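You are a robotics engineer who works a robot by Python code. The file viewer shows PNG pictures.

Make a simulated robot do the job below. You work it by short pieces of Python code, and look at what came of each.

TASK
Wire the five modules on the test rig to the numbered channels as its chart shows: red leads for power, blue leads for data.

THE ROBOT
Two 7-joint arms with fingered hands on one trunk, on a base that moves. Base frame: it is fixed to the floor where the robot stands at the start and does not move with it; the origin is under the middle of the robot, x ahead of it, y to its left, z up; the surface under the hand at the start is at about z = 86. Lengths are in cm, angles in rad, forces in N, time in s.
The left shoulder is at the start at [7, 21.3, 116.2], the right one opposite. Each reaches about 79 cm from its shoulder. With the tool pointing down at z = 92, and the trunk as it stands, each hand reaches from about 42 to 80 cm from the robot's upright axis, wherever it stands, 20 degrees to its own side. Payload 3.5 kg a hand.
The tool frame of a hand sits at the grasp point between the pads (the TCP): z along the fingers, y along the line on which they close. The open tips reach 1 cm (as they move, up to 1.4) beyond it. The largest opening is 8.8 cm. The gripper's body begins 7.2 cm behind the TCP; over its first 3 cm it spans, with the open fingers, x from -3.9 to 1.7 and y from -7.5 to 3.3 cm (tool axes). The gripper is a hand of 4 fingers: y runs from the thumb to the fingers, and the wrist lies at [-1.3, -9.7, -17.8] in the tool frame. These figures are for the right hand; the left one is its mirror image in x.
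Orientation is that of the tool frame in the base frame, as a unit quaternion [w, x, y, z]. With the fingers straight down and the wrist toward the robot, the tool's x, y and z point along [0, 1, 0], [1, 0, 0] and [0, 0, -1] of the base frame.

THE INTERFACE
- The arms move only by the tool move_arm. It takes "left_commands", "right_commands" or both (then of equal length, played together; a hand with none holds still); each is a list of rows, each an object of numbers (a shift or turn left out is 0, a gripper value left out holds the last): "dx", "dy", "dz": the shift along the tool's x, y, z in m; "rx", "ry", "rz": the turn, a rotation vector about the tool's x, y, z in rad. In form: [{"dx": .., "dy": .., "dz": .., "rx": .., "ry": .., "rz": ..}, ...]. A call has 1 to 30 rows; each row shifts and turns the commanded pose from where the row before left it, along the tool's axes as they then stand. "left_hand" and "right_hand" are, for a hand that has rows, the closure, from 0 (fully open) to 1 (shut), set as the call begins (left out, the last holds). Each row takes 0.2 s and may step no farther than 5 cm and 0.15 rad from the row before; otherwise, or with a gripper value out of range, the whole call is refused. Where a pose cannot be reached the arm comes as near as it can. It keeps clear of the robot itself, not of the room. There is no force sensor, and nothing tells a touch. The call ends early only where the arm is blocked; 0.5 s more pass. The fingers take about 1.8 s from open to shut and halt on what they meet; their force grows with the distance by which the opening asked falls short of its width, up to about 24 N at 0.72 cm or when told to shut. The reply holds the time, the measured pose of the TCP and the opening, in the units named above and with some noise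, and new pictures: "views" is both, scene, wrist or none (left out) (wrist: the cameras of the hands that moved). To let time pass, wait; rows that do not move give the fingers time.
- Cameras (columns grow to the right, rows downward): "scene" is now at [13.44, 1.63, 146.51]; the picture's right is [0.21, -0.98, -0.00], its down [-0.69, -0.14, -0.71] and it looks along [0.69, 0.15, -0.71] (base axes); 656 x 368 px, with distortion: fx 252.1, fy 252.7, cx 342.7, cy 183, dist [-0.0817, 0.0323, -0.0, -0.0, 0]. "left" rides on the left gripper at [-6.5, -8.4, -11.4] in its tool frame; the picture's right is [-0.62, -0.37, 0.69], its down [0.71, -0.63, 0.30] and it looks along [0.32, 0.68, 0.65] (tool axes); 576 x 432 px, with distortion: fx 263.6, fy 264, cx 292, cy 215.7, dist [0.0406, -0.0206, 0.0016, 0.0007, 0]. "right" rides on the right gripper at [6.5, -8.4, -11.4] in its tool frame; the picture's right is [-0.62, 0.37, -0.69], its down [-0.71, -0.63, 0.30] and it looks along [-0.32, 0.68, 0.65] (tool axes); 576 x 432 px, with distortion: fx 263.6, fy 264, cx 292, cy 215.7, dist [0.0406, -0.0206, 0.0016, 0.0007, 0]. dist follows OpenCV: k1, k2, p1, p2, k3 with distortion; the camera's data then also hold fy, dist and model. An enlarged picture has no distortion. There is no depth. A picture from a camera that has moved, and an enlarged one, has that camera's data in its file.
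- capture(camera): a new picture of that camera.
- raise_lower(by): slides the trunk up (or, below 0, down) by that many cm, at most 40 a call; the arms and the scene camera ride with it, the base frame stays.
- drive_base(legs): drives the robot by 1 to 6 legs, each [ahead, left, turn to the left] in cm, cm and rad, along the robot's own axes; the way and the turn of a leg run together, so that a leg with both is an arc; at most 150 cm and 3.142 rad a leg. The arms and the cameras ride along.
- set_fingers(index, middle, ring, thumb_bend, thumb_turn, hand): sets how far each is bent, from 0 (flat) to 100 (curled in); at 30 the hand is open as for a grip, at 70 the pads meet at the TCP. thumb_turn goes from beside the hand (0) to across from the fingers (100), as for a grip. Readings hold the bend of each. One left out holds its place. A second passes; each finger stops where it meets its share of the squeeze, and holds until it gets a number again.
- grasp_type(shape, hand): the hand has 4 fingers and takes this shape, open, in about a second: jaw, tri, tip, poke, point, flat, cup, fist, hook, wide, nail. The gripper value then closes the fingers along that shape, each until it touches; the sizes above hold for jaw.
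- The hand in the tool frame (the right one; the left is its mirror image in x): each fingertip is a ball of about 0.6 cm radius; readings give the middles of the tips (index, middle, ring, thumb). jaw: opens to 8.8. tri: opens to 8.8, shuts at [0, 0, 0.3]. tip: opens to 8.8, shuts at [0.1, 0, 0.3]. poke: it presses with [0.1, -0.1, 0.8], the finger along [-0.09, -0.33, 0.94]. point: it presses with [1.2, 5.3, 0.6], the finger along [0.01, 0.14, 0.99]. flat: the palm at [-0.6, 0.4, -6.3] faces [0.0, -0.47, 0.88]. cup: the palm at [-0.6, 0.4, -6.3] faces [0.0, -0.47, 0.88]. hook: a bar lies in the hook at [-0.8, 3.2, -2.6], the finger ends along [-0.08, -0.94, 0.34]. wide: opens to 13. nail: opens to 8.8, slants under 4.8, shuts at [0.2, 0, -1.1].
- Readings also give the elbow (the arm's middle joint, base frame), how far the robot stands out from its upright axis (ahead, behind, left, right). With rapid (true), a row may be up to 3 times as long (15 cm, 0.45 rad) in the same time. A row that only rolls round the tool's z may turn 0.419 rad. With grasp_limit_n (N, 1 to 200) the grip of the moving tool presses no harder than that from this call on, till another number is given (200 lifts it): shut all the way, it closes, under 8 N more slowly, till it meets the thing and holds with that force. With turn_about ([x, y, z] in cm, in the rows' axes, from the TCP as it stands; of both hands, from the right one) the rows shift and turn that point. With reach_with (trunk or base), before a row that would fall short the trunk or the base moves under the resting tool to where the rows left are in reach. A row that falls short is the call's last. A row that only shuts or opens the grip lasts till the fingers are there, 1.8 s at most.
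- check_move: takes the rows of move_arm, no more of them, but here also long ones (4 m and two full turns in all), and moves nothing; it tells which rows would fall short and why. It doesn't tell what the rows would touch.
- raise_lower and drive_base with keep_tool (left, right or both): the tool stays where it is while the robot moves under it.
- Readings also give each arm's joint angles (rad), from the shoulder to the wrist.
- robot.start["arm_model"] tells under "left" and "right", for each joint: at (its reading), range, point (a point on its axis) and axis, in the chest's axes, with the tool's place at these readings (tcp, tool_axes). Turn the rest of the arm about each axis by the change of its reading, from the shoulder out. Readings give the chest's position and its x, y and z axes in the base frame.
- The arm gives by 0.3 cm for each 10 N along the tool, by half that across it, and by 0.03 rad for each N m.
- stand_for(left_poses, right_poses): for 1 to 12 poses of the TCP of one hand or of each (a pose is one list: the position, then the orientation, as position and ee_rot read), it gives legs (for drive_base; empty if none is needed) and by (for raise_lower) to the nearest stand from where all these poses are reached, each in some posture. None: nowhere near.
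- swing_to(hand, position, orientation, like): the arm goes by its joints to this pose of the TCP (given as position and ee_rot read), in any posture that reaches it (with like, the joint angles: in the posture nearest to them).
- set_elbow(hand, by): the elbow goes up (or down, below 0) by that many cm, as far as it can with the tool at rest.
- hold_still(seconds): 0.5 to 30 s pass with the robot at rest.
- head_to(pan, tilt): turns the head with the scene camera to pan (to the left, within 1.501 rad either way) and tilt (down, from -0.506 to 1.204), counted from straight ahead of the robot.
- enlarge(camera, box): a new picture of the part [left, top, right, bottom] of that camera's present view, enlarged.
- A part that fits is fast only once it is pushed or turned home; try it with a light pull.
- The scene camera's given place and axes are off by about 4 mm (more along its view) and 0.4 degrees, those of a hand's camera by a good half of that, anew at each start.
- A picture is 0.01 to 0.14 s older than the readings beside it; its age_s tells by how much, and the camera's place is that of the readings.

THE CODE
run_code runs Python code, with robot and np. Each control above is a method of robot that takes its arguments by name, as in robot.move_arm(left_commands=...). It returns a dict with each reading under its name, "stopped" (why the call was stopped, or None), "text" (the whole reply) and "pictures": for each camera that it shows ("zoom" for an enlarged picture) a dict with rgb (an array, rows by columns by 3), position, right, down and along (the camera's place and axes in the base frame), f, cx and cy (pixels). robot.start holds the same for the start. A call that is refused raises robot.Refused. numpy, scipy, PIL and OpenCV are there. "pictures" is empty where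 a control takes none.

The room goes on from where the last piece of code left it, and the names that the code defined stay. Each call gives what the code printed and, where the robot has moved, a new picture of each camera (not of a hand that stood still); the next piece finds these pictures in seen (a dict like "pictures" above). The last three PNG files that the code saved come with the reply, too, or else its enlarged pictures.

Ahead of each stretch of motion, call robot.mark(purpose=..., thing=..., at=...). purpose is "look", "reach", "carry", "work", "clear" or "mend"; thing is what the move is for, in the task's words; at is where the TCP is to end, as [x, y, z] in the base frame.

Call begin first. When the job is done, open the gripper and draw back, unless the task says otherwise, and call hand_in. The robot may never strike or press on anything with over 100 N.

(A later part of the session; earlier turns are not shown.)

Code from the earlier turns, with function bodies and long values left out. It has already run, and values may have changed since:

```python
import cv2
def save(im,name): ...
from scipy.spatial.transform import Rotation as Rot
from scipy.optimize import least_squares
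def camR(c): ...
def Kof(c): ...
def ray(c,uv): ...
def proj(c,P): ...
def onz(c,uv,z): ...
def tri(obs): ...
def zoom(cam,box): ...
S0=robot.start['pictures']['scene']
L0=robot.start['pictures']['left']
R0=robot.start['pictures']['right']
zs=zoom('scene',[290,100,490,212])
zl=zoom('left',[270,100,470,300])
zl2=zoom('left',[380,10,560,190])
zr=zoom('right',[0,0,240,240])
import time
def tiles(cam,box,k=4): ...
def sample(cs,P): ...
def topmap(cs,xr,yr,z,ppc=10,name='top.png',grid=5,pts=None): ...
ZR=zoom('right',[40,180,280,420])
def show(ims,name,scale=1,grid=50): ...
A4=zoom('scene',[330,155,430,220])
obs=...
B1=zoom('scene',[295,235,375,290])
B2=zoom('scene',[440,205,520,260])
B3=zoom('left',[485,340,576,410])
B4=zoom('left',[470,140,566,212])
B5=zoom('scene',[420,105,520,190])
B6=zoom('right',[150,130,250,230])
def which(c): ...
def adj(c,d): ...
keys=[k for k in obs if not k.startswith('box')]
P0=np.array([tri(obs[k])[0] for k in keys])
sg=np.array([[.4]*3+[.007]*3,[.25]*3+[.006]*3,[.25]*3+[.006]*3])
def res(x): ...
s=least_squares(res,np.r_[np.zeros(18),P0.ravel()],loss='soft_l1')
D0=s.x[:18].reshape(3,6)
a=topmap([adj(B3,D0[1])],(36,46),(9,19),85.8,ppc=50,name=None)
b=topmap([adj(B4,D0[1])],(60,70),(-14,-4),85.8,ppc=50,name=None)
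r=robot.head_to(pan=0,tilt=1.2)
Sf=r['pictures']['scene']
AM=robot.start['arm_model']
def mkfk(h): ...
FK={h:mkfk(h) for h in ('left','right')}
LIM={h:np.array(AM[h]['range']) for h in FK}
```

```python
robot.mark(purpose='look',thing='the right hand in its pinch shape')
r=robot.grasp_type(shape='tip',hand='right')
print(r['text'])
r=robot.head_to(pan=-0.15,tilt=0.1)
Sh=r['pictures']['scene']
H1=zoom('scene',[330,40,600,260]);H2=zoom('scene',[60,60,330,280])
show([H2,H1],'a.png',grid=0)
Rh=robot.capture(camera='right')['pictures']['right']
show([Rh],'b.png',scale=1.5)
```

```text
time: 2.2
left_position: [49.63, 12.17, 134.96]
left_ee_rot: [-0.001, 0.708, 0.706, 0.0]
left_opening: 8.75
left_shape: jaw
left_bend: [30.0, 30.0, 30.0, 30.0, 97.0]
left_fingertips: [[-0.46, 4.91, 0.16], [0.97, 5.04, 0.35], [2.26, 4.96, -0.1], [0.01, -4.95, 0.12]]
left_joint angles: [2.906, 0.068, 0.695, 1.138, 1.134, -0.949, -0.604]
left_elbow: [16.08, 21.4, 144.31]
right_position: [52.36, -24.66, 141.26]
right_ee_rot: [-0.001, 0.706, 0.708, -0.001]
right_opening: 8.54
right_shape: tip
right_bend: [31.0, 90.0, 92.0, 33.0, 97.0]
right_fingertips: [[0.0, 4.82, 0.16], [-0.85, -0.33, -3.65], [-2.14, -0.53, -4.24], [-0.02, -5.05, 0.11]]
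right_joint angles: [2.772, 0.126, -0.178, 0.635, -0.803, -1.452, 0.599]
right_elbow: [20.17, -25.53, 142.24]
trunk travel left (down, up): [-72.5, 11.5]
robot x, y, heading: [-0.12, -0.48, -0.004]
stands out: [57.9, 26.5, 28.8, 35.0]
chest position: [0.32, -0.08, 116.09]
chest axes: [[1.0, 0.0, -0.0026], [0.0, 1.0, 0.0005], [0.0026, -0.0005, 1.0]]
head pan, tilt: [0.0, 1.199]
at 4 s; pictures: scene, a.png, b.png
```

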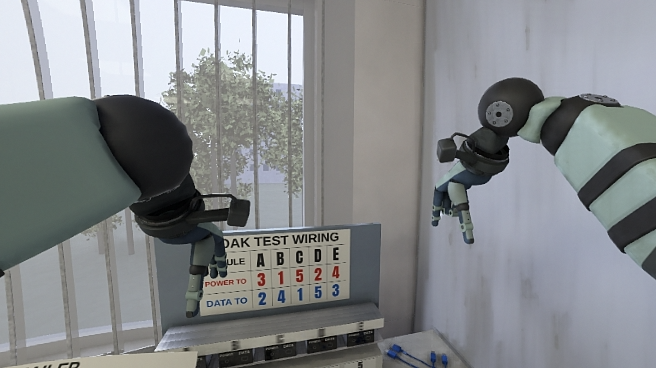

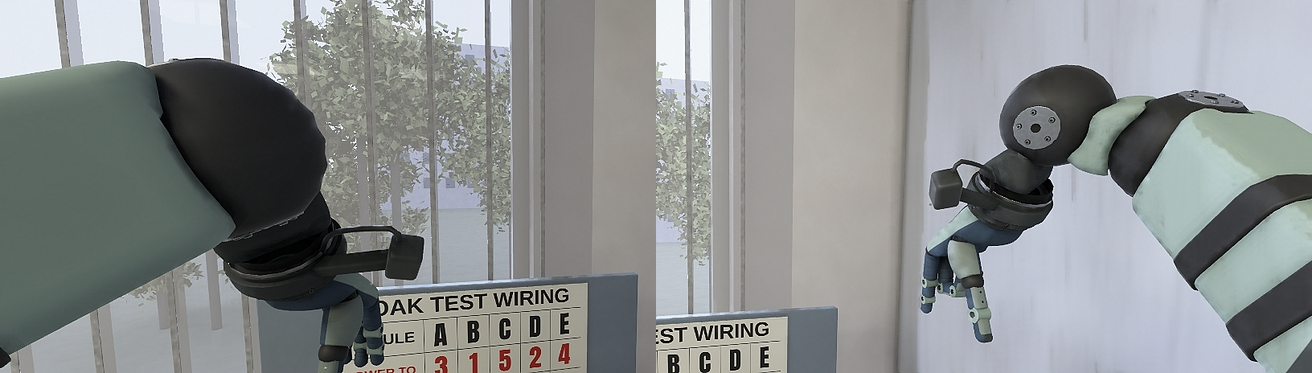

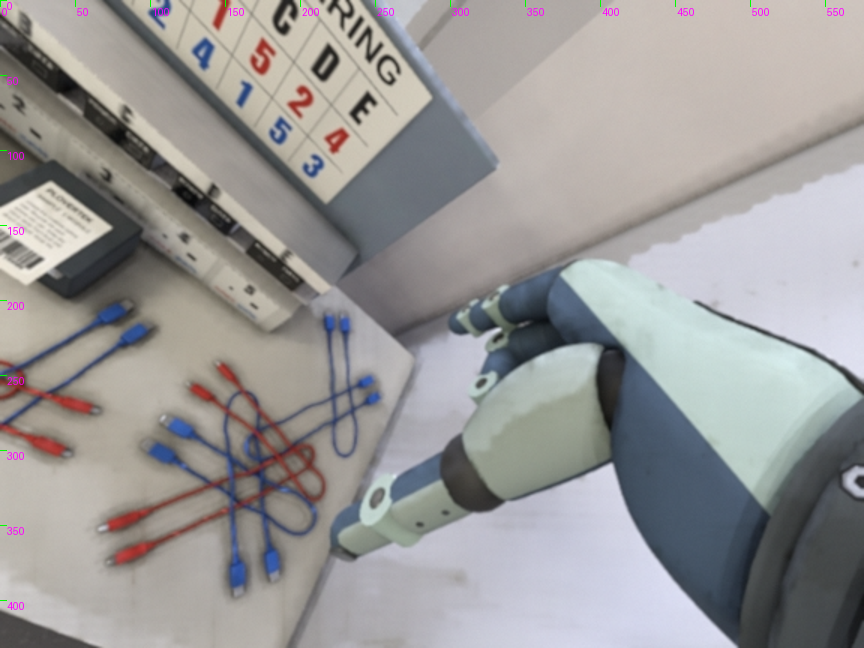

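```python
def q2R(q): return Rot.from_quat([q[1],q[2],q[3],q[0]]).as_matrix()
def R2q(R):
    x,y,z,w=Rot.from_matrix(R).as_quat();return [float(w),float(x),float(y),float(z)]
ST=dict(r)
def upd(r):
    global ST
    ST.update({k:v for k,v in r.items() if k not in('pictures',)});return r
def pose(h,r=None):
    r=r or ST;return np.array(r[h+'_position'],float),q2R(r[h+'_ee_rot'])
def chest(r=None):
    r=r or ST;R=np.array(r['chest axes'],float).T;u,_,vt=np.linalg.svd(R);return np.array(r['chest position'],float),u@vt
def handsph(h):
    S=[]
    ax=np.array([0,.6,.8]);w=np.array([-1.26,-9.69,-17.78]);e1=np.array([1.,0,0]);e2=np.cross(ax,e1)
    S+=[(*w,4.3),(*(w+ax*4.5),2.8)]
    for a in np.linspace(0,2*np.pi,14,endpoint=False):
        for s_ in (6.6,7.9): S.append((*(w+ax*s_+3.2*(np.cos(a)*e1+np.sin(a)*e2)),1.0))
    S+=[(-1.2,-3.7,-9.7,2.7),(-1.1,-1.5,-8.2,2.6),(-2.3,1,-6.8,1.5),(0,1,-6.8,1.5),(0.4,-3.2,-6.3,1.5),(0.2,-3.2,-4.5,1.3)]
    c=np.array([6.5,-8.4,-11.4]);v=np.array([-.32,.68,.65])
    S+=[(*(c-v*1.3),2.2),(4,-7.3,-12,1.0),(5.5,-10,-14.5,.6),(3.5,-8.5,-14.5,.6)]
    S=np.array(S)
    if h=='left': S[:,0]*=-1
    return S
HS={h:handsph(h) for h in FK}
def overlay(c,P,rad,col=(255,255,0)):
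    im=np.ascontiguousarray(c['rgb']).copy()
    for p,r_ in zip(P,rad):
        z=(p-c['position'])@camR(c)[:,2]
        if z<=1: continue
        u=proj(c,p)[0];cv2.circle(im,(int(u[0]),int(u[1])),max(1,int(c['f']*r_/z)),col,1)
    return im
ims=[]
for h,c in (('left',H2),('right',H1)):
    p,R=pose(h);cp,cR=chest();_,_,P,_=FK[h](ST[h+'_joint angles']);P=P@cR.T+cp
    W=np.r_[HS[h][:,:3]@R.T+p,[P[4],P[4]*.7+P[3]*.3,P[4]*.4+P[3]*.6]];rad=np.r_[HS[h][:,3],4.3,5,5.5]
    ims.append(overlay(c,W,rad))
show(ims,'a.png',grid=0)
H3=zoom('scene',[420,110,530,250]);p,R=pose('right')
show([overlay(H3,np.r_[HS['right'][:,:3],np.array(ST['right_fingertips'])]@R.T+p,np.r_[HS['right'][:,3],[.6]*4])],'b.png',scale=2,grid=0)
```

```text
at 4 s; pictures: a.png, b.png
```

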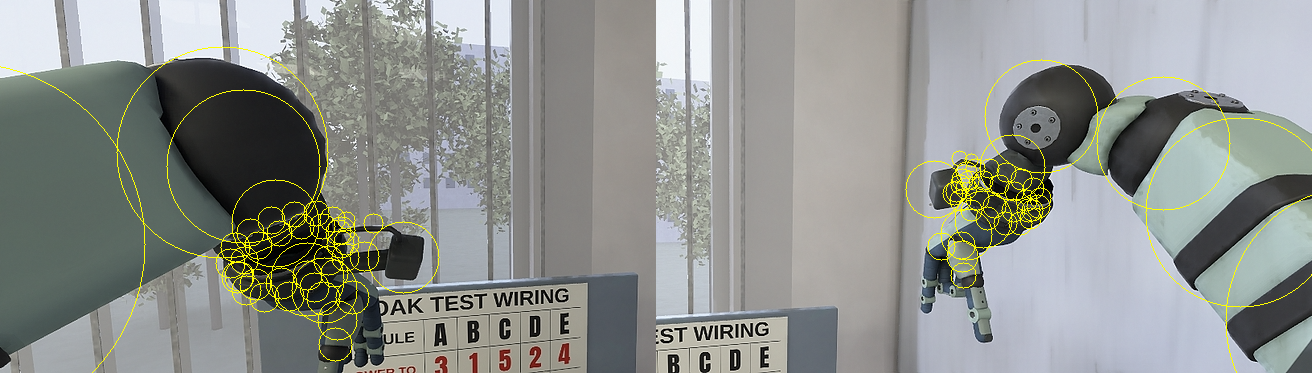

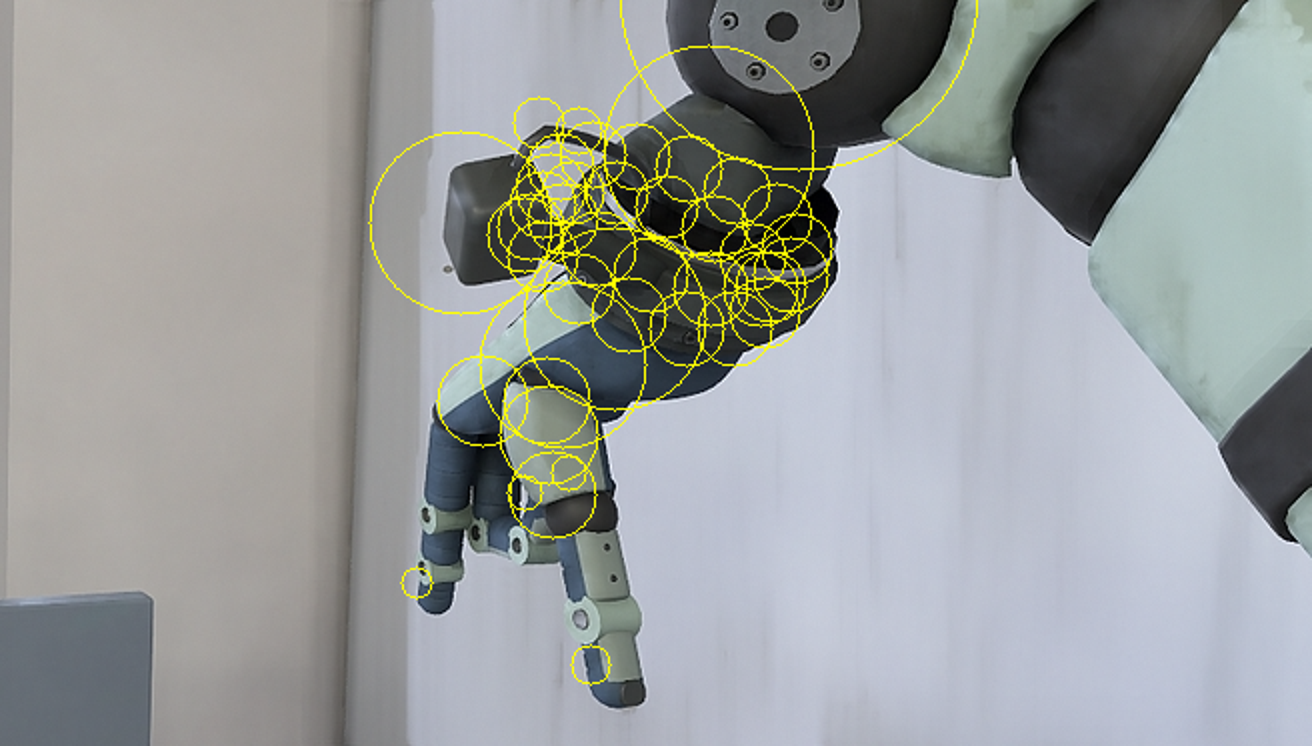

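```python
robot.mark(purpose='look',thing='the bench and the leads')
r=upd(robot.head_to(pan=0.1,tilt=0.85))
S1=r['pictures']['scene']
def camfix(c,d):
    # d: correction in the camera's own frame (shift, rotvec)
    R=camR(c);c2=dict(c);c2['position']=np.array(c['position'])+R@d[:3]
    c2['right'],c2['down'],c2['along']=(R@Rot.from_rotvec(d[3:]).as_matrix()).T
    return c2
CAL={n:np.r_[camR(c).T@D0[i][:3],camR(c).T@D0[i][3:]] for i,(n,c) in enumerate((('scene',S0),('left',L0),('right',R0)))}
T1=tiles('scene',[0,60,656,330],3)
T1f=[camfix(c,CAL['scene']) for c in T1]
topmap(T1f,(22,100),(10,110),85.4,ppc=12,name='a.png')
T2=[camfix(c,CAL['scene']) for c in tiles('scene',[280,120,560,290],6)]
topmap(T2,(36,95),(-56,-18),85.6,ppc=22,name='b.png')
topmap(T2,(35,72),(-22,22),85.6,ppc=24,name='c.png');
```

```text
at 5 s; pictures: scene, a.png, b.png, c.png
```

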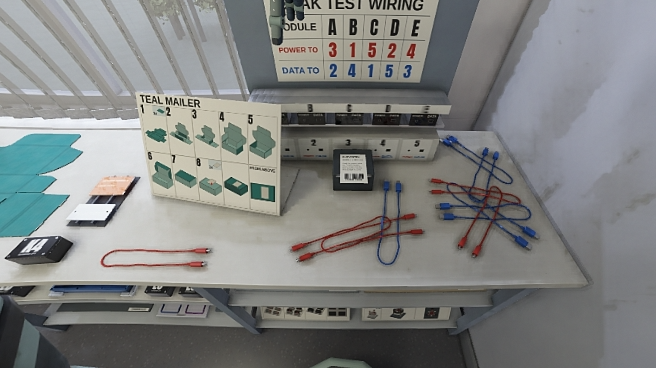

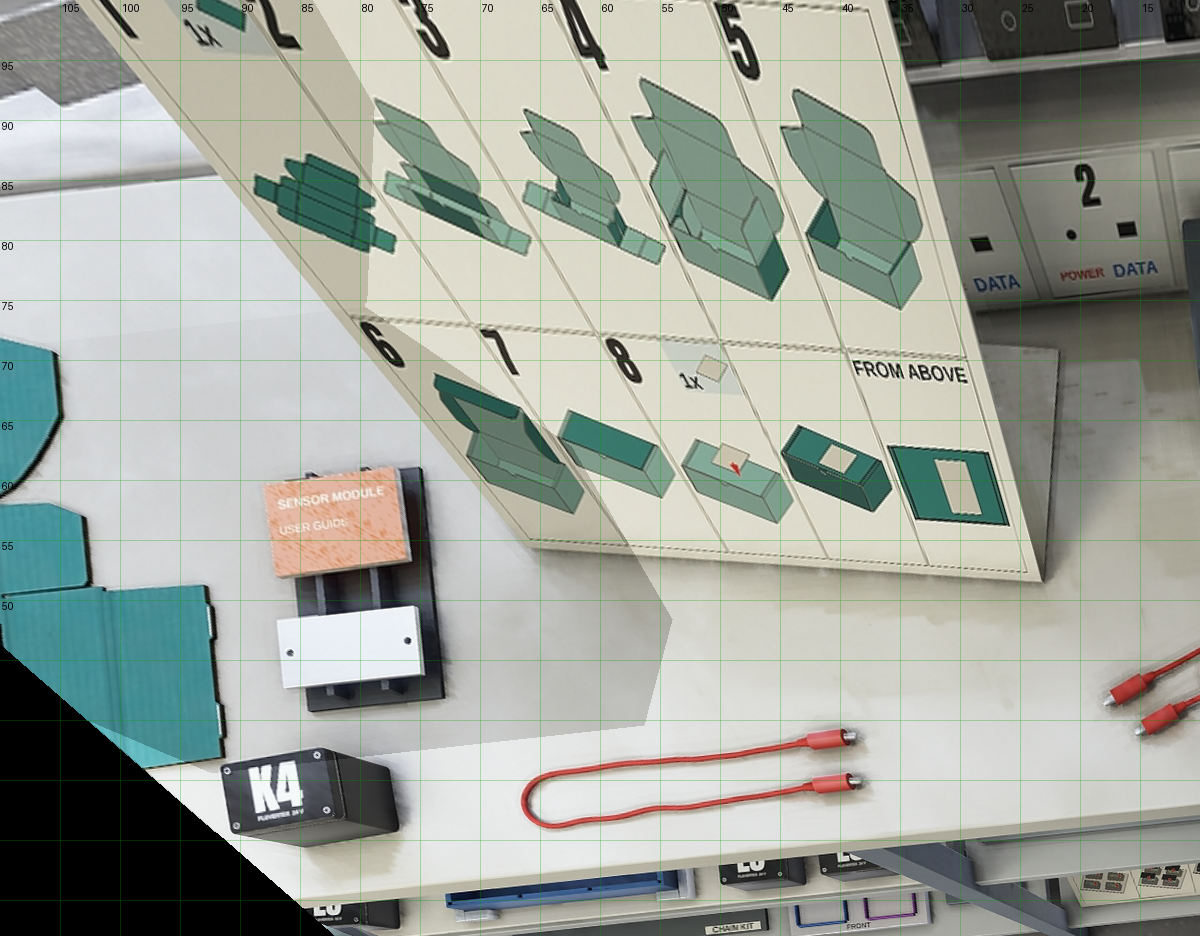

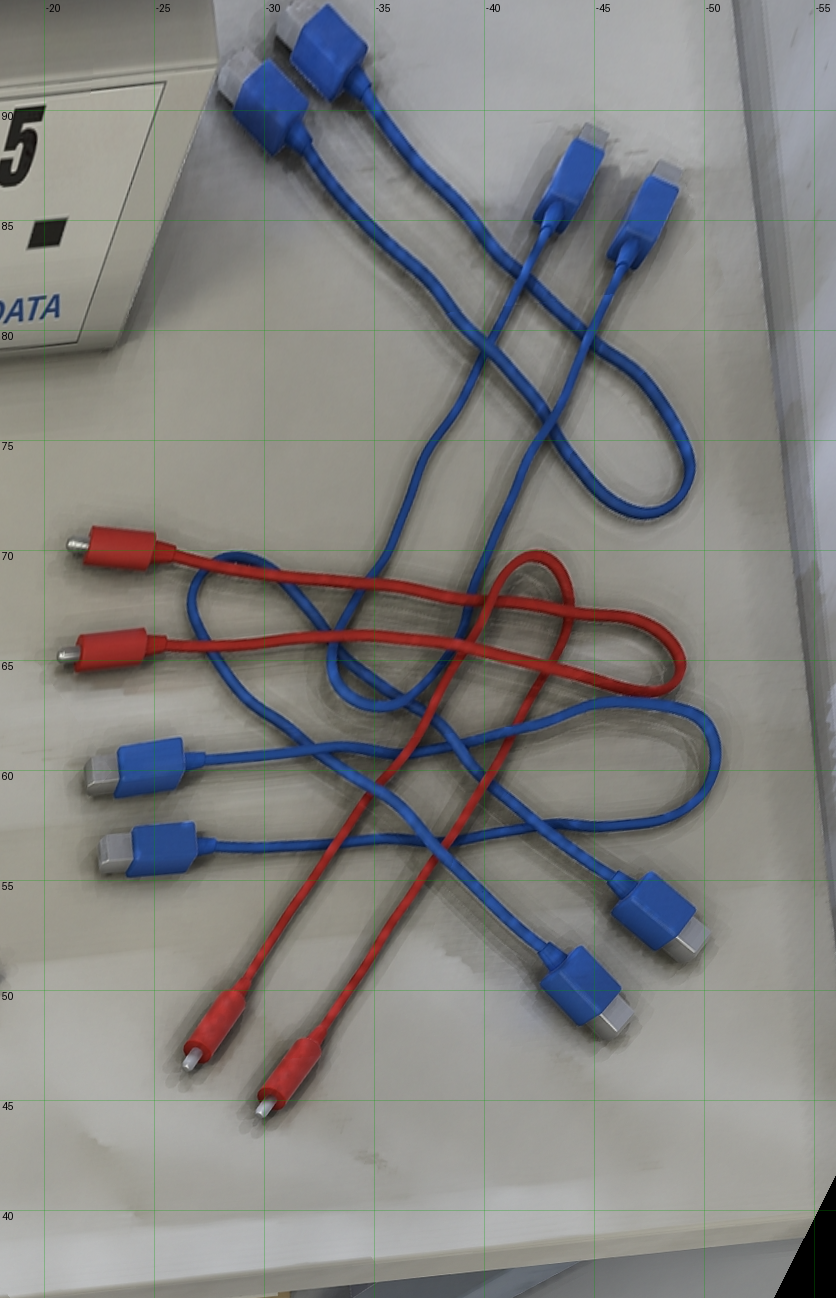

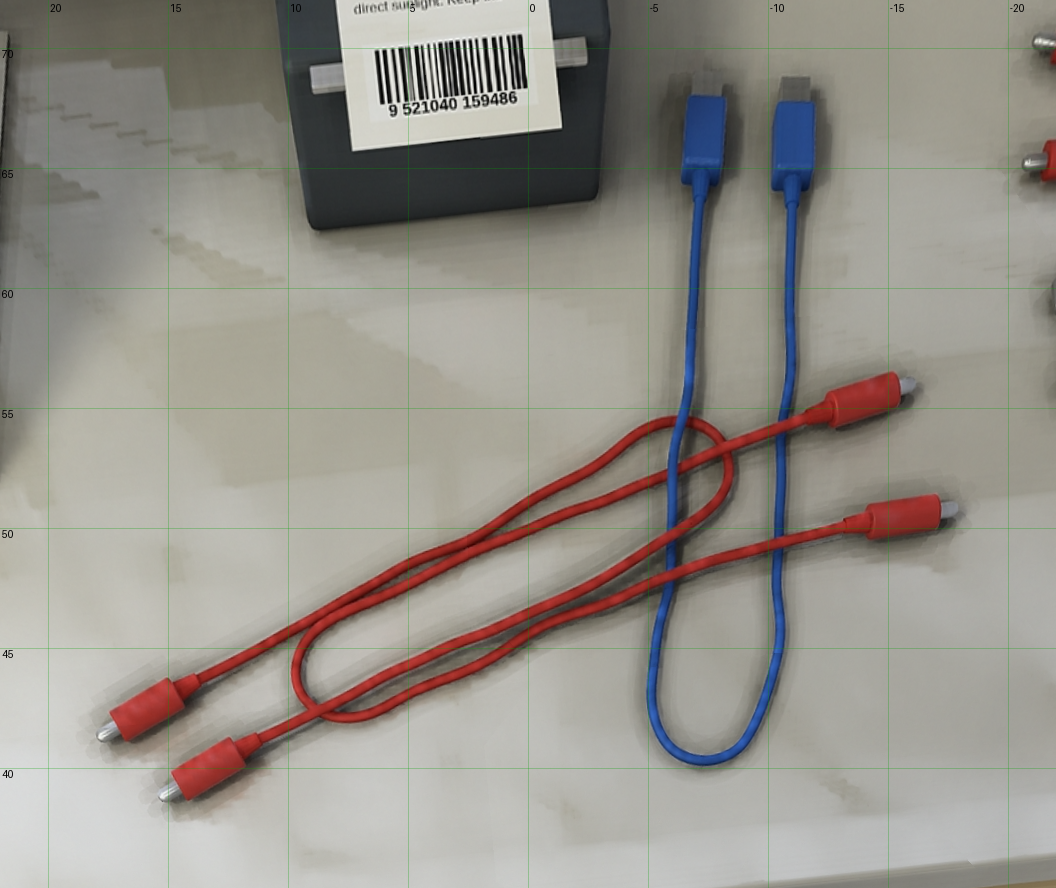

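```python
UP=np.array([0,0,1.]);deg=np.pi/180
def Rz(a): return Rot.from_rotvec([0,0,a]).as_matrix()
RIG=dict(o=np.array([76.6,5.76,85.1]),R=Rz(0.095))
def rw(X): return RIG['o']+np.array(X,float)@RIG['R'].T
def wr(P): return (np.array(P,float)-RIG['o'])@RIG['R']
def toolR(h,psi,th,roll=0,ring=False):
    a=np.array([np.cos(psi),np.sin(psi),0]);x=a*np.cos(th)+UP*np.sin(th);z=a*np.sin(th)-UP*np.cos(th)
    if (h=='left')!=ring: x=-x
    return Rot.from_rotvec(a*roll).as_matrix()@np.array([x,np.cross(z,x),z]).T
def rv(Ra,Rb): return Rot.from_matrix(Ra.T@Rb).as_rotvec()
def ik(h,p,R,q,ch=None,it=60,null=0.05):
    cp,cR=ch or chest();pt=cR.T@(p-cp);Rt=cR.T@R;q=np.array(q,float);lo,hi=LIM[h].T;mid=(lo+hi)/2
    for i in range(it):
        pp,RR,P,A=FK[h](q);e=np.r_[(pt-pp)/20,Rot.from_matrix(Rt@RR.T).as_rotvec()]
        if np.linalg.norm(e)<2e-4 and i>3: break
        J=np.r_[np.cross(A,pp-P).T/20,A.T];Ji=J.T@np.linalg.inv(J@J.T+1e-3*np.eye(6))
        u=(q-mid)/((hi-lo)/2);dq=Ji@e+(np.eye(7)-Ji@J)@(-null*u**5)*(i<it-15)
        dq*=min(1,0.4/np.abs(dq).max());q=np.clip(q+dq,lo+.01,hi-.01)
    pp,RR,P,A=FK[h](q)
    return q,np.linalg.norm(pt-pp)+20*np.linalg.norm(rv(RR,Rt)),P@cR.T+cp
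def chest_at(x,y,hd,z=116.1): return np.array([x,y,z])+Rz(hd)@[0.45,0.4,0],Rz(hd)
BOARD=dict(BR=np.array([51.4,23.1,85.4]),TR=np.array([66.6,22.0,112.4]),BL=np.array([54.3,66.4,85.4]))
BOX=dict(c=np.array([68.9,3.6,88.85]),yaw=0.095,hs=np.array([5.4,6.1,3.75]))
def dbox(Q,lo,hi):
    d=np.maximum(lo-Q,Q-hi);return np.linalg.norm(np.maximum(d,0),axis=-1)+np.minimum(d.max(-1),0)
def envd(P):
    out={};Q=wr(P)
    out['rig']=np.minimum(dbox(Q,np.array([0,-29.3,0]),np.array([10,29.3,22.2])),dbox(Q,np.array([9,-29.3,0]),np.array([10,29.3,52])))
    e1=BOARD['BL']-BOARD['BR'];e2=BOARD['TR']-BOARD['BR'];l1,l2=np.linalg.norm(e1),np.linalg.norm(e2);e1=e1/l1;e2=e2-e1*(e1@e2);e2/=np.linalg.norm(e2)
    out['board']=dbox((P-BOARD['BR'])@np.array([e1,e2,np.cross(e1,e2)]).T,np.array([0,0,-.4]),np.array([l1,l2,.1]))
    out['table']=dbox(Q,np.array([-42.8,-60.5,-4]),np.array([17.5,200,0]))
    out['wall']=Q[:,1]+62
    out['box']=dbox((P-BOX['c'])@Rz(BOX['yaw']),-BOX['hs'],BOX['hs'])
    return out
def fingersph(h,w=1.6):
    S=np.array([(0,w/2+1.1,-1.2,.75),(0,w/2+2,-3,.75),(0,2.3,-5,.8),(0,-w/2-1.4,-1,.8),(0,-w/2-2.2,-3,1),(-.85,2.4,-1.8,.75),(-2.2,2.4,-2.2,.75),(-.85,.8,-2.4,.7),(-2.15,.7,-2.9,.7)])
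    if h=='left': S[:,0]*=-1
    return S
def clear(h,p,R,P=None,skip=()):
    S=np.r_[HS[h],fingersph(h)];W=S[:,:3]@R.T+p;rad=S[:,3].copy();rad[0]=4.0
    if P is not None:
        W=np.r_[W,[P[4]],[P[4]+(P[3]-P[4])*t for t in(.25,.5,.75,1)],[(P[3]+P[1])/2]];rad=np.r_[rad,4.2,5,5.7,6,6,6]
    o={}
    for k,v in envd(W).items():
        if k not in skip: i=np.argmin(v-rad);o[k]=(round(float((v-rad)[i]),1),int(i))
    return o
rng=np.random.default_rng(0)
def iks(h,p,R,ch=None,n=12,skip=()):
    out=[];lo,hi=LIM[h].T
    for i in range(n):
        q,e,P=ik(h,p,R,lo+(hi-lo)*rng.uniform(.15,.85,7),ch,null=0.03)
        if e<.1:
            c=clear(h,p,R,P,skip);out.append((round(float(np.minimum(q-lo,hi-q).min()),2),min(v[0] for v in c.values()),q,P[3],c))
    return sorted(out,key=lambda o:-min(o[0],.4)-.1*min(o[1],2))
ch=chest_at(8.5,-9,0.095)
for nm,p,R in [('box',np.array([68.9,3.6,89.5]),toolR('left',.095,20*deg)),('park',np.array([47,58,89.5]),toolR('left',.095,20*deg)),
   ('1D',rw([-3.5,20.3,5]),toolR('left',.095,38*deg)),('1P',rw([-3.2,24.6,5]),toolR('left',.095,38*deg,20*deg)),('1Pb',rw([-3.2,24.6,5]),toolR('left',.095,38*deg,-20*deg)),('3D',rw([-3.5,-2.15,5]),toolR('left',.095,38*deg)),('5D',rw([-3.5,-24.6,5]),toolR('left',.095,38*deg)),('AD',rw([-3.5,20.3,16.8]),toolR('left',.095,5*deg))]:
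    s=iks('left',p,R,ch);print(nm,len(s))
    for o in s[:3]: print('   ',o[0],o[2],o[3].round(0),o[4])
```

```text
box 4
    0.02 [ 1.141 -0.252  1.817  0.589 -1.213  1.984 -1.859] [ 40.   6. 105.] {'rig': (3.4, 36), 'board': (18.0, 32), 'table': (4.5, 43), 'wall': (46.9, 0), 'box': (-3.0, 43)}
    0.01 [ 1.139 -0.232  1.811  0.628 -1.179  1.997 -1.821] [ 40.   6. 105.] {'rig': (3.4, 36), 'board': (18.0, 32), 'table': (4.5, 43), 'wall': (46.9, 0), 'box': (-3.0, 43)}
    0.01 [ 1.071 -0.081  1.978  0.961 -0.584  1.997 -1.296] [ 40.  11. 103.] {'rig': (3.4, 36), 'board': (15.3, 52), 'table': (4.5, 43), 'wall': (46.9, 0), 'box': (-3.0, 43)}
park 11
    0.53 [2.432 1.281 0.271 1.523 0.92  0.455 0.241] [ 19.  42. 121.] {'rig': (25.3, 36), 'board': (7.1, 43), 'table': (4.5, 43), 'wall': (83.5, 54), 'box': (41.0, 36)}
    0.49 [2.478 1.13  0.036 1.547 0.788 0.355 0.38 ] [ 21.  41. 124.] {'rig': (25.3, 36), 'board': (7.1, 43), 'table': (4.5, 43), 'wall': (82.8, 54), 'box': (41.0, 36)}
    0.49 [ 2.474  1.079 -0.025  1.555  0.741  0.326  0.427] [ 22.  40. 125.] {'rig': (25.3, 36), 'board': (7.1, 43), 'table': (4.5, 43), 'wall': (82.5, 54), 'box': (41.0, 36)}
1D 9
    0.38 [ 0.876  0.46   2.149  1.358 -0.683  1.63  -1.379] [ 35.  26. 100.] {'rig': (3.3, 43), 'board': (0.6, 10), 'table': (4.6, 46), 'wall': (68.6, 0), 'box': (7.7, 22)}
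    0.34 [ 0.855  0.488  2.225  1.403 -0.36   1.634 -1.121] [ 34.  27. 100.] {'rig': (3.3, 43), 'board': (0.6, 10), 'table': (4.6, 46), 'wall': (68.6, 0), 'box': (7.7, 22)}
    0.31 [1.829 0.176 0.648 1.231 1.156 0.308 1.331] [ 42.  19. 121.] {'rig': (3.3, 43), 'board': (0.6, 10), 'table': (4.6, 46), 'wall': (64.7, 49), 'box': (7.7, 22)}
1P 8
    0.36 [ 1.054  0.564  1.738  1.29  -0.511  1.647 -1.129] [ 35.  29. 104.] {'rig': (3.0, 43), 'board': (1.1, 12), 'table': (4.2, 43), 'wall': (69.0, 0), 'box': (5.3, 0)}
    0.22 [1.719 0.01  0.414 1.069 1.246 0.339 1.324] [ 43.  15. 118.] {'rig': (3.0, 43), 'board': (1.1, 12), 'table': (4.2, 43), 'wall': (63.3, 49), 'box': (5.3, 0)}
    0.2 [1.709 0.034 0.467 1.057 1.269 0.381 1.295] [ 43.  16. 118.] {'rig': (3.0, 43), 'board': (1.1, 12), 'table': (4.2, 43), 'wall': (63.4, 49), 'box': (5.3, 0)}
1Pb 9
    0.51 [ 2.053  0.11   0.002  1.402  0.351 -0.056  1.659] [ 40.  19. 127.] {'rig': (3.0, 43), 'board': (-2.4, 1), 'table': (3.8, 46), 'wall': (71.1, 54), 'box': (15.2, 23)}
    0.67 [2.03  0.267 0.246 1.376 0.563 0.011 1.471] [ 40.  23. 126.] {'rig': (3.0, 43), 'board': (-2.4, 1), 'table': (3.8, 46), 'wall': (73.1, 54), 'box': (15.2, 23)}
    0.66 [1.943 0.449 0.584 1.331 0.802 0.143 1.241] [ 39.  27. 124.] {'rig': (3.0, 43), 'board': (-2.4, 1), 'table': (3.8, 46), 'wall': (75.2, 54), 'box': (15.2, 23)}
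3D 5
    0.25 [ 1.1   -0.091  2.192  0.882  0.647  1.757 -0.064] [ 41.  11. 104.] {'rig': (3.3, 43), 'board': (14.6, 52), 'table': (4.6, 46), 'wall': (46.2, 0), 'box': (-2.9, 46)}
    0.01 [ 1.431 -0.389  1.691  0.183  1.266  1.069  0.648] [ 41.   2. 113.] {'rig': (3.3, 43), 'board': (19.6, 32), 'table': (4.6, 46), 'wall': (46.2, 0), 'box': (-2.9, 46)}
    0.01 [ 1.431 -0.389  1.692  0.184  1.266  1.07   0.648] [ 41.   2. 113.] {'rig': (3.3, 43), 'board': (19.6, 32), 'table': (4.6, 46), 'wall': (46.2, 0), 'box': (-2.9, 46)}
5D 0
AD 7
    0.28 [ 1.827 -0.126 -0.899  0.385 -1.011 -1.266  2.502] [ 43.  15. 122.] {'rig': (2.3, 34), 'board': (0.3, 30), 'table': (17.0, 43), 'wall': (68.0, 53), 'box': (16.1, 43)}
    0.18 [ 1.787 -0.224 -0.333  0.439  0.983 -1.235  0.787] [ 43.  10. 120.] {'rig': (2.3, 34), 'board': (0.3, 30), 'table': (17.0, 43), 'wall': (62.9, 51), 'box': (16.1, 43)}
    0.18 [ 1.786 -0.224 -0.334  0.436  0.984 -1.236  0.786] [ 43.  10. 120.] {'rig': (2.3, 34), 'board': (0.3, 30), 'table': (17.0, 43), 'wall': (62.9, 51), 'box': (16.1, 43)}
at 5 s; pictures: none, as the robot has not moved
```

```python
def mkb(h):
    m=AM[h];q0=np.array(m['at']);pts=np.array(m['point']);ax=np.array(m['axis']);ax/=np.linalg.norm(ax,axis=1)[:,None]
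    Rt=np.array(m['tool_axes']).T;u,_,vt=np.linalg.svd(Rt);Rt=u@vt;pt=np.array(m['tcp'])
    Ks=[np.array([[0,-a[2],a[1]],[a[2],0,-a[0]],[-a[1],a[0],0]]) for a in ax]
    def fk(Q):
        N=len(Q);R=np.tile(np.eye(3),(N,1,1));t=np.zeros((N,3));P=np.zeros((N,7,3));A=np.zeros((N,7,3))
        for i in range(7):
            P[:,i]=R@pts[i]+t;A[:,i]=R@ax[i]
            d=(Q[:,i]-q0[i])[:,None,None];R=R@(np.eye(3)+np.sin(d)*Ks[i]+(1-np.cos(d))*(Ks[i]@Ks[i]))
            t=P[:,i]-R@pts[i]
        return R@pt+t,R@Rt,P,A
    return fk
BFK={h:mkb(h) for h in FK}
def bik(h,pt,Rt,Q,it=50,null=.04):
    lo,hi=LIM[h].T;mid=(lo+hi)/2;Q=Q.copy()
    for i in range(it):
        pp,RR,P,A=BFK[h](Q);e=np.c_[(pt-pp)/20,Rot.from_matrix(Rt@RR.transpose(0,2,1)).as_rotvec()]
        J=np.concatenate([np.cross(A,pp[:,None]-P)/20,A],2).transpose(0,2,1)
        Ji=J.transpose(0,2,1)@np.linalg.inv(J@J.transpose(0,2,1)+1e-3*np.eye(6))
        g=-null*((Q-mid)/((hi-lo)/2))**5*4*(i<it-10)
        dq=(Ji@(e-(J@g[...,None])[...,0])[...,None])[...,0]+g
        dq*=np.minimum(1,.4/np.maximum(np.abs(dq).max(1),1e-9))[:,None];Q=np.clip(Q+dq,lo+.01,hi-.01)
    pp,RR,P,A=BFK[h](Q)
    return Q,np.linalg.norm(pt-pp,axis=1)+20*np.linalg.norm(Rot.from_matrix(Rt@RR.transpose(0,2,1)).as_rotvec(),axis=1),P
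def margins(h,poses,ch,n=14):
    cp,cR=ch;lo,hi=LIM[h].T
    pt=np.repeat(np.array([cR.T@(p-cp) for p,R in poses]),n,0);Rt=np.repeat(np.array([cR.T@R for p,R in poses]),n,0)
    Q,e,P=bik(h,pt,Rt,lo+(hi-lo)*rng.uniform(.15,.85,(len(pt),7)))
    m=np.minimum(Q-lo,hi-Q).min(1);P=P@cR.T+cp
    W=np.stack([P[:,4]+(P[:,3]-P[:,4])*t for t in (0,.33,.66,1)],1);E=envd(W.reshape(-1,3))
    d=np.min([E[k] for k in('rig','board','table','wall')],0).reshape(-1,4)-[4.3,5.2,6,6]
    m=np.where((e<.15)&(d.min(1)>.5),m,-1)
    return m.reshape(-1,n).max(1)
SY={**{'%dP'%k:(3-k)*11.22+2.15 for k in range(1,6)},**{'%dD'%k:(3-k)*11.22-2.15 for k in range(1,6)}}
PL={'R1a':(38.4,41.5,-85),'R1b':(34.7,41.3,-85),'R2a':(42.5,15.9,120),'R2b':(40,13.3,120),'R3a':(55.3,-13.9,-72),'R3b':(50.4,-15.6,-81),'B1a':(66.3,-7.3,-3),'B1b':(66,-11.1,-2),
'R4a':(70.1,-23.6,85),'R4b':(65.4,-23.1,96),'R5a':(48.4,-27.8,148),'R5b':(46.2,-31.2,145),'B2a':(60.1,-24.8,97),'B2b':(56.4,-25.4,95),'B3a':(53.6,-47.7,-130),'B3b':(50.2,-44.4,-135),'B4a':(86.7,-44,-25),'B4b':(85,-47.3,-27),'B5a':(90.2,-30,40),'B5b':(92.6,-32.9,40)}
def table(h,st,z=116.1):
    ch=chest_at(*st,z)
    ps=[(rw([-2,y,5]),toolR(h,.095,38*deg)) for y in SY.values()]+[(rw([-2,y,16.8]),toolR(h,.095,30*deg)) for y in SY.values()]+[(np.array([x,y,85.8]),toolR(h,a*deg,38*deg)) for x,y,a in PL.values()]
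    m=margins(h,ps,ch);names=list(SY)+['u'+k for k in SY]+list(PL)
    print(h,st,z,' '.join('%s%s'%(k,'' if v>.2 else '?') for k,v in zip(names,m) if v>.05))
t=time.time()
for st in [(8,-5,-.45),(9,-15,-.45),(10,-28,-.45),(10,-28,-.9),(9,-15,.095)]: table('left',st)
for st in [(8,-5,.095),(9,-15,.095),(7,10,.095),(8,-5,.6),(9,-15,.6),(10,-28,.6)]: table('right',st)
print(time.time()-t)
```

```text
left (8, -5, -0.45) 116.1 1P 2P 3P 4P 5P 1D 2D 3D 4D? u1P u2P u3P u4P? u1D u2D u3D u4D? R1a R1b R2a R2b R3a R3b B1a? B1b? R5a R5b? B3a B3b
left (9, -15, -0.45) 116.1 1P 2P 3P 4P 5P 1D 2D 3D 4D 5D? u1P u2P u3P u4P u5P? u1D u2D u3D u4D R1a R1b R2a R2b R3a? B1a B1b R5a R5b B3a B3b
left (10, -28, -0.45) 116.1 1P 2P 3P 4P 5P 1D 2D 3D 4D 5D u1P u2P u3P u4P u5P u1D u2D u3D u4D u5D R2a R2b B1a B1b R4b? R5a R5b B2a B2b B3a B3b
left (10, -28, -0.9) 116.1 1P 2P 3P 4P 5P 1D 2D 3D 4D 5D u1P u2P u3P u4P u5P u1D u2D u3D u4D u5D R2a R2b R3a? B1a? B1b? R4a R4b R5a R5b B2a B2b B3a B3b? B4a B4b
left (9, -15, 0.095) 116.1 1P 2P 3P 4P 1D 2D 3D 4D? u1P u2P u3P? u4P? u1D u2D R1a R1b R2a? R2b R3a R3b B1a? B1b?
right (8, -5, 0.095) 116.1 4P 5P 4D 5D u4P? u5P? u4D? u5D R2a R2b R4a R4b R5a R5b B2a B2b B3a B3b
right (9, -15, 0.095) 116.1 5P 5D u5P? u5D? R2a R2b B1a? R4a R4b R5a R5b B2a B2b B3a B3b
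right (7, 10, 0.095) 116.1 3P 4P 5P 2D? 3D 4D 5D u4P u5P u2D? u4D u5D R2a R2b R3a? R3b B1a B1b R4a R4b R5a R5b B2a B2b
right (8, -5, 0.6) 116.1 3P? 4P 5P 2D? 3D 4D 5D u2P? u3P? u4P u5P u2D? u3D u4D u5D R2a R2b? R3a? R3b B1a B1b R4a R4b R5a R5b B2a B2b B3a B3b B4a B4b B5a B5b
right (9, -15, 0.6) 116.1 3P 4P? 5P 3D? 4D 5D u4P? u5P u3D? u4D u5D R2a R2b R3a? R3b B1a? B1b R4a R4b R5a R5b B2a B2b B3a B3b B4a B4b B5a B5b
right (10, -28, 0.6) 116.1 5P? 4D? 5D u5P? u5D R2a R2b R3a? R3b R4a R4b R5a R5b B2a B2b? B3a B3b B4a B4b B5a B5b
4.01160192489624
at 5 s; pictures: none, as the robot has not moved
```

```python
B0={k:v.copy() for k,v in BOARD.items()}
def search(h,ring,Y,Z,rolls,dpre,dhome=2.1):
    out=[]
    for th in range(-10,70,3):
        for ro in rolls:
            R=toolR(h,.095,th*deg,ro*deg,ring)
            cs=[clear(h,rw([-d,Y,Z]),R,skip=('box','wall')) for d in (dpre,dhome)]
            out.append((min(v[0] for c in cs for v in c.values()),th,ro,cs[0]['board'],cs[1]['rig']))
    return sorted(out,key=lambda o:-o[0])[:3]
for sh in [(0,0,0),(0.3,4.4,0),(-4.4,0,0),(-3,3.2,0)]:
    for k in BOARD: BOARD[k]=B0[k]+sh
    print('shift',sh)
    for h,ring in (('left',False),('right',True)):
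        print(' ',h,'1P',search(h,ring,24.6,5,range(-60,61,10),3.2))
        print(' ',h,'1D',search(h,ring,20.3,5,[0],3.5))
        print(' ',h,'AP',search(h,ring,24.6,16.8,range(-100,101,10),3.2))
        print(' ',h,'AD',search(h,ring,20.3,16.8,[0],3.5))
for k in BOARD: BOARD[k]=B0[k].copy()
```

```text
shift (0, 0, 0)
  left 1P [(2.1, 50, 40, (2.1, 12), (2.1, 43)), (2.0, 41, 40, (2.9, 12), (2.0, 43)), (2.0, 44, 40, (2.6, 12), (2.0, 43))]
  left 1D [(0.9, 68, 0, (0.9, 8), (2.2, 43)), (0.8, 65, 0, (0.8, 8), (2.2, 43)), (0.7, 35, 0, (0.7, 10), (1.3, 36))]
  left AP [(1.3, 35, 70, (1.3, 15), (1.3, 36)), (1.3, 35, 80, (1.5, 15), (1.3, 36)), (1.3, 35, 90, (1.7, 15), (1.3, 36))]
  left AD [(0.6, 2, 0, (0.7, 30), (0.6, 34)), (0.3, -1, 0, (1.2, 30), (0.3, 34)), (0.3, 5, 0, (0.3, 30), (0.9, 34))]
  right 1P [(1.3, 44, 20, (1.6, 8), (1.3, 46)), (1.3, 44, 30, (2.7, 8), (1.3, 46)), (1.3, 47, 20, (1.3, 8), (1.5, 46))]
  right 1D [(1.0, 38, 0, (1.2, 8), (1.0, 46)), (1.0, 41, 0, (1.0, 8), (1.1, 46)), (0.8, 35, 0, (1.5, 8), (0.8, 46))]
  right AP [(1.1, 41, 50, (1.1, 5), (1.1, 46)), (1.0, 38, 50, (1.4, 5), (1.0, 46)), (1.0, 38, 60, (1.2, 36), (1.0, 46))]
  right AD [(-0.0, 20, 0, (-0.0, 5), (0.0, 46)), (-0.1, 17, 0, (-0.0, 5), (-0.1, 46)), (-0.3, 14, 0, (0.3, 5), (-0.3, 46))]
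shift (0.3, 4.4, 0)
  left 1P [(2.2, 59, 20, (2.2, 11), (2.2, 43)), (2.2, 59, 30, (2.9, 11), (2.2, 43)), (2.1, 50, 20, (2.6, 11), (2.1, 43))]
  left 1D [(2.2, 59, 0, (4.2, 9), (2.2, 43)), (2.2, 62, 0, (4.2, 9), (2.2, 43)), (2.2, 65, 0, (4.3, 9), (2.2, 43))]
  left AP [(1.9, 38, 90, (2.1, 32), (1.9, 43)), (1.8, 41, 90, (1.8, 32), (2.0, 43)), (1.7, 38, 80, (1.7, 32), (1.9, 43))]
  left AD [(1.2, 8, 0, (1.3, 32), (1.2, 35)), (1.1, 11, 0, (1.1, 32), (1.5, 35)), (0.9, 5, 0, (1.5, 32), (0.9, 34))]
  right 1P [(1.7, 53, 10, (1.7, 9), (1.8, 46)), (1.6, 50, 10, (1.9, 9), (1.6, 46)), (1.6, 50, 20, (3.2, 9), (1.6, 46))]
  right 1D [(2.2, 62, 0, (4.0, 11), (2.2, 43)), (2.1, 59, 0, (4.0, 11), (2.1, 46)), (1.9, 56, 0, (4.0, 11), (1.9, 46))]
  right AP [(1.6, 50, 70, (1.9, 33), (1.6, 46)), (1.5, 47, 60, (1.7, 33), (1.5, 46)), (1.5, 47, 70, (2.2, 33), (1.5, 46))]
  right AD [(0.8, 35, 0, (0.8, 31), (0.8, 46)), (0.7, 32, 0, (0.9, 31), (0.7, 46)), (0.7, 38, 0, (0.7, 31), (1.0, 46))]
shift (-4.4, 0, 0)
  left 1P [(2.2, 59, 20, (3.1, 0), (2.2, 43)), (2.2, 59, 30, (4.2, 0), (2.2, 43)), (2.2, 62, 20, (2.9, 0), (2.2, 43))]
  left 1D [(2.2, 59, 0, (3.8, 10), (2.2, 43)), (2.2, 62, 0, (3.8, 8), (2.2, 43)), (2.2, 65, 0, (3.9, 8), (2.2, 43))]
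  left AP [(2.1, 50, 70, (2.1, 12), (2.1, 43)), (2.1, 50, 80, (2.6, 12), (2.1, 43)), (2.1, 50, 90, (3.0, 12), (2.1, 43))]
  left AD [(1.5, 11, 0, (2.1, 15), (1.5, 35)), (1.5, 14, 0, (1.5, 15), (1.5, 43)), (1.2, 8, 0, (2.7, 15), (1.2, 35))]
  right 1P [(1.9, 56, 10, (2.0, 0), (1.9, 46)), (1.8, 53, 10, (2.1, 0), (1.8, 46)), (1.6, 50, 10, (2.3, 0), (1.6, 46))]
  right 1D [(2.2, 62, 0, (3.7, 10), (2.2, 43)), (2.1, 59, 0, (3.8, 8), (2.1, 46)), (1.9, 56, 0, (3.9, 8), (1.9, 46))]
  right AP [(2.2, 62, 80, (2.6, 6), (2.2, 43)), (2.2, 62, 90, (2.4, 0), (2.2, 43)), (2.1, 59, 70, (2.5, 6), (2.1, 46))]
  right AD [(0.7, 32, 0, (0.7, 7), (0.7, 46)), (0.5, 29, 0, (1.2, 5), (0.5, 46)), (0.3, 26, 0, (1.6, 5), (0.3, 46))]
shift (-3, 3.2, 0)
  left 1P [(2.2, 59, 0, (2.3, 10), (2.2, 43)), (2.2, 59, 10, (2.9, 10), (2.2, 43)), (2.2, 59, 20, (3.6, 10), (2.2, 43))]
  left 1D [(2.2, 59, 0, (4.7, 8), (2.2, 43)), (2.2, 62, 0, (4.7, 8), (2.2, 43)), (2.2, 65, 0, (4.8, 8), (2.2, 43))]
  left AP [(2.1, 50, 50, (2.3, 13), (2.1, 43)), (2.1, 50, 60, (2.5, 15), (2.1, 43)), (2.1, 50, 70, (2.7, 15), (2.1, 43))]
  left AD [(1.8, 29, 0, (1.9, 11), (1.8, 43)), (1.8, 32, 0, (1.8, 31), (1.8, 43)), (1.8, 68, 0, (1.8, 31), (2.2, 43))]
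  right 1P [(2.2, 62, 0, (2.3, 10), (2.2, 43)), (2.1, 59, 0, (2.3, 8), (2.1, 46)), (1.9, 56, 0, (2.4, 8), (1.9, 46))]
  right 1D [(2.2, 62, 0, (4.6, 10), (2.2, 43)), (2.1, 59, 0, (4.6, 10), (2.1, 46)), (1.9, 56, 0, (4.6, 10), (1.9, 46))]
  right AP [(2.1, 59, 50, (2.5, 7), (2.1, 46)), (2.1, 59, 60, (2.1, 36), (2.1, 46)), (2.1, 62, 50, (2.1, 7), (2.2, 43))]
  right AD [(1.6, 50, 0, (1.7, 31), (1.6, 46)), (1.6, 53, 0, (1.6, 31), (1.8, 46)), (1.6, 56, 0, (1.6, 31), (1.9, 46))]
at 5 s; pictures: none, as the robot has not moved
```

```python
from scipy.spatial.transform import Slerp
def path(p0,R0,wps,v=18,w=.62,sm=.6):
    P=[np.array(p0,float)];Rs=[R0];T=[0.]
    for wp in wps:
        p,R=np.array(wp[0],float),(wp[1] if wp[1] is not None else Rs[-1]);vv=wp[2] if len(wp)>2 else v
        T.append(T[-1]+max(np.linalg.norm(p-P[-1])/vv,np.linalg.norm(rv(Rs[-1],R))/w,.02));P.append(p);Rs.append(R)
    T=np.array(T);P=np.array(P);n=max(1,int(np.ceil((T[-1]+sm)/.2-1e-6)));k=n*.2/(T[-1]+sm);T=T*k;sm=sm*k
    sl=Slerp(T,Rot.from_matrix(np.array(Rs)));o=np.linspace(0,sm,11);wt=np.hanning(13)[1:-1];wt/=wt.sum();out=[]
    for i in range(1,n+1):
        ts=np.clip(i*.2-o,0,T[-1]);p=np.array([np.interp(ts,T,P[:,j])@wt for j in range(3)])
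        out.append((p,sl(ts).mean(wt).as_matrix()))
    out[-1]=(P[-1],Rs[-1]);return out
def rows_of(p,R,ps):
    rows=[]
    for p2,R2 in ps:
        d=R.T@(p2-p)/100;a=rv(R,R2);rows.append(dict(zip(('dx','dy','dz','rx','ry','rz'),map(float,np.r_[d,a]))));p,R=p2,R2
    return rows
def sim(h,ps,q=None,ch=None,skip=(),verbose=True):
    q=np.array(ST[h+'_joint angles'] if q is None else q);lo,hi=LIM[h].T;worst={};em=0;mm=9
    for i,(p,R) in enumerate(ps):
        q,e,P=ik(h,p,R,q,ch,it=25,null=.1);em=max(em,e);mm=min(mm,np.minimum(q-lo,hi-q).min())
        for k,v in clear(h,p,R,P,skip).items():
            if k not in worst or v[0]<worst[k][0]: worst[k]=(v[0],v[1],i)
    if verbose: print('sim rows',len(ps),'err %.2f margin %.2f'%(em,mm),'q',q.round(2),'elbow',P[3].round(0),worst)
    return q
def plan(h,wps,skip=(),**kw):
    p,R=pose(h);ps=path(p,R,wps,**kw);sim(h,ps,skip=skip);rows=rows_of(p,R,ps)
    chk=rows if len(rows)<=30 else rows_of(p,R,[ps[i] for i in np.unique(np.linspace(0,len(ps)-1,30).round().astype(int))])
    print('check:',robot.check_move(**{h+'_commands':chk})['text'])
    return ps
def run(h,ps,grip=None,quiet=False,**kw):
    p,R=pose(h);rows=rows_of(p,R,ps);nb=int(np.ceil(len(rows)/30));m=int(np.ceil(len(rows)/nb))
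    for i in range(0,len(rows),m):
        a={h+'_commands':rows[i:i+m]};a.update(kw)
        if grip is not None and i==0: a[h+'_hand']=grip
        r=upd(robot.move_arm(**a));p2,R2=pose(h);tp,tR=ps[min(i+m,len(ps))-1]
        if r['stopped'] or np.linalg.norm(p2-tp)>1.5: print('STOP',r['stopped']);print(r['text']);break
    if not quiet: print('t',r['time'],h,p2,'err',(p2-tp).round(2),(rv(tR,R2)/deg).round(1),'open',ST[h+'_opening'],'q',np.round(ST[h+'_joint angles'],2),'chest z',ST['chest position'][2])
    return r
def go(h,wps,grip=None,v=18,w=.62,sm=.6,**kw):
    p,R=pose(h);return run(h,path(p,R,wps,v,w,sm),grip,**kw)
table('left',(9,-10,-.35))
ch=chest_at(9,-10,-.35);p,R,_,_=FK['left'](ST['left_joint angles']);p=ch[0]+ch[1]@p;R=ch[1]@R
Rb=toolR('left',.095,3*deg,ring=True)
q=sim('left',path(p,R,[([66,2,108],Rb),([68.4,3.5,92],Rb)]),ch=ch,skip=('box',))
for yaw in (0,.5,.9):
    Rp=Rz(yaw)@Rb
    sim('left',path([68.4,3.5,92],Rb,[([68,3.5,98],Rb),([42,8,99],Rb),([41,32,99],Rz(yaw/2)@Rb),([45.5,58,98],Rp),([45.5,58,92],Rp)]),q=q,ch=ch,skip=('box',))
```

```text
left (9, -10, -0.35) 116.1 1P 2P 3P 4P 5P? 1D 2D 3D 4D? 5D u1P u2P u3P u4P u5P? u1D u2D u3D u4D? u5D? R1a R1b R2a R2b R3a R3b? B1a? B1b? R5a R5b B3a B3b
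sim rows 17 err 0.00 margin 0.06 q [ 2.12  1.05  0.69  1.56  0.56 -0.58 -2.01] elbow [ 46.  26. 123.] {'rig': (3.5, 17, 16), 'board': (3.8, 49, 16), 'table': (7.1, 43, 16), 'wall': (38.8, 36, 0)}
sim rows 28 err 10.11 margin 0.01 q [ 1.37  1.63  0.63  0.21 -0.13 -1.8  -2.53] elbow [ 33.  36. 114.] {'rig': (3.5, 17, 0), 'board': (3.9, 49, 0), 'table': (7.1, 43, 27), 'wall': (57.0, 41, 0)}
sim rows 28 err 4.55 margin 0.01 q [ 1.7   1.71  0.43  0.21 -0.17 -1.7  -2.08] elbow [ 31.  36. 113.] {'rig': (3.5, 17, 0), 'board': (3.9, 49, 0), 'table': (7.1, 43, 27), 'wall': (57.0, 41, 0)}
sim rows 28 err 4.80 margin 0.01 q [ 1.07  1.86  1.2   0.59  0.32 -1.33 -2.19] elbow [ 28.  37. 118.] {'rig': (3.5, 17, 0), 'board': (3.9, 49, 0), 'table': (7.1, 43, 27), 'wall': (57.0, 41, 0)}
at 5 s; pictures: none, as the robot has not moved
```

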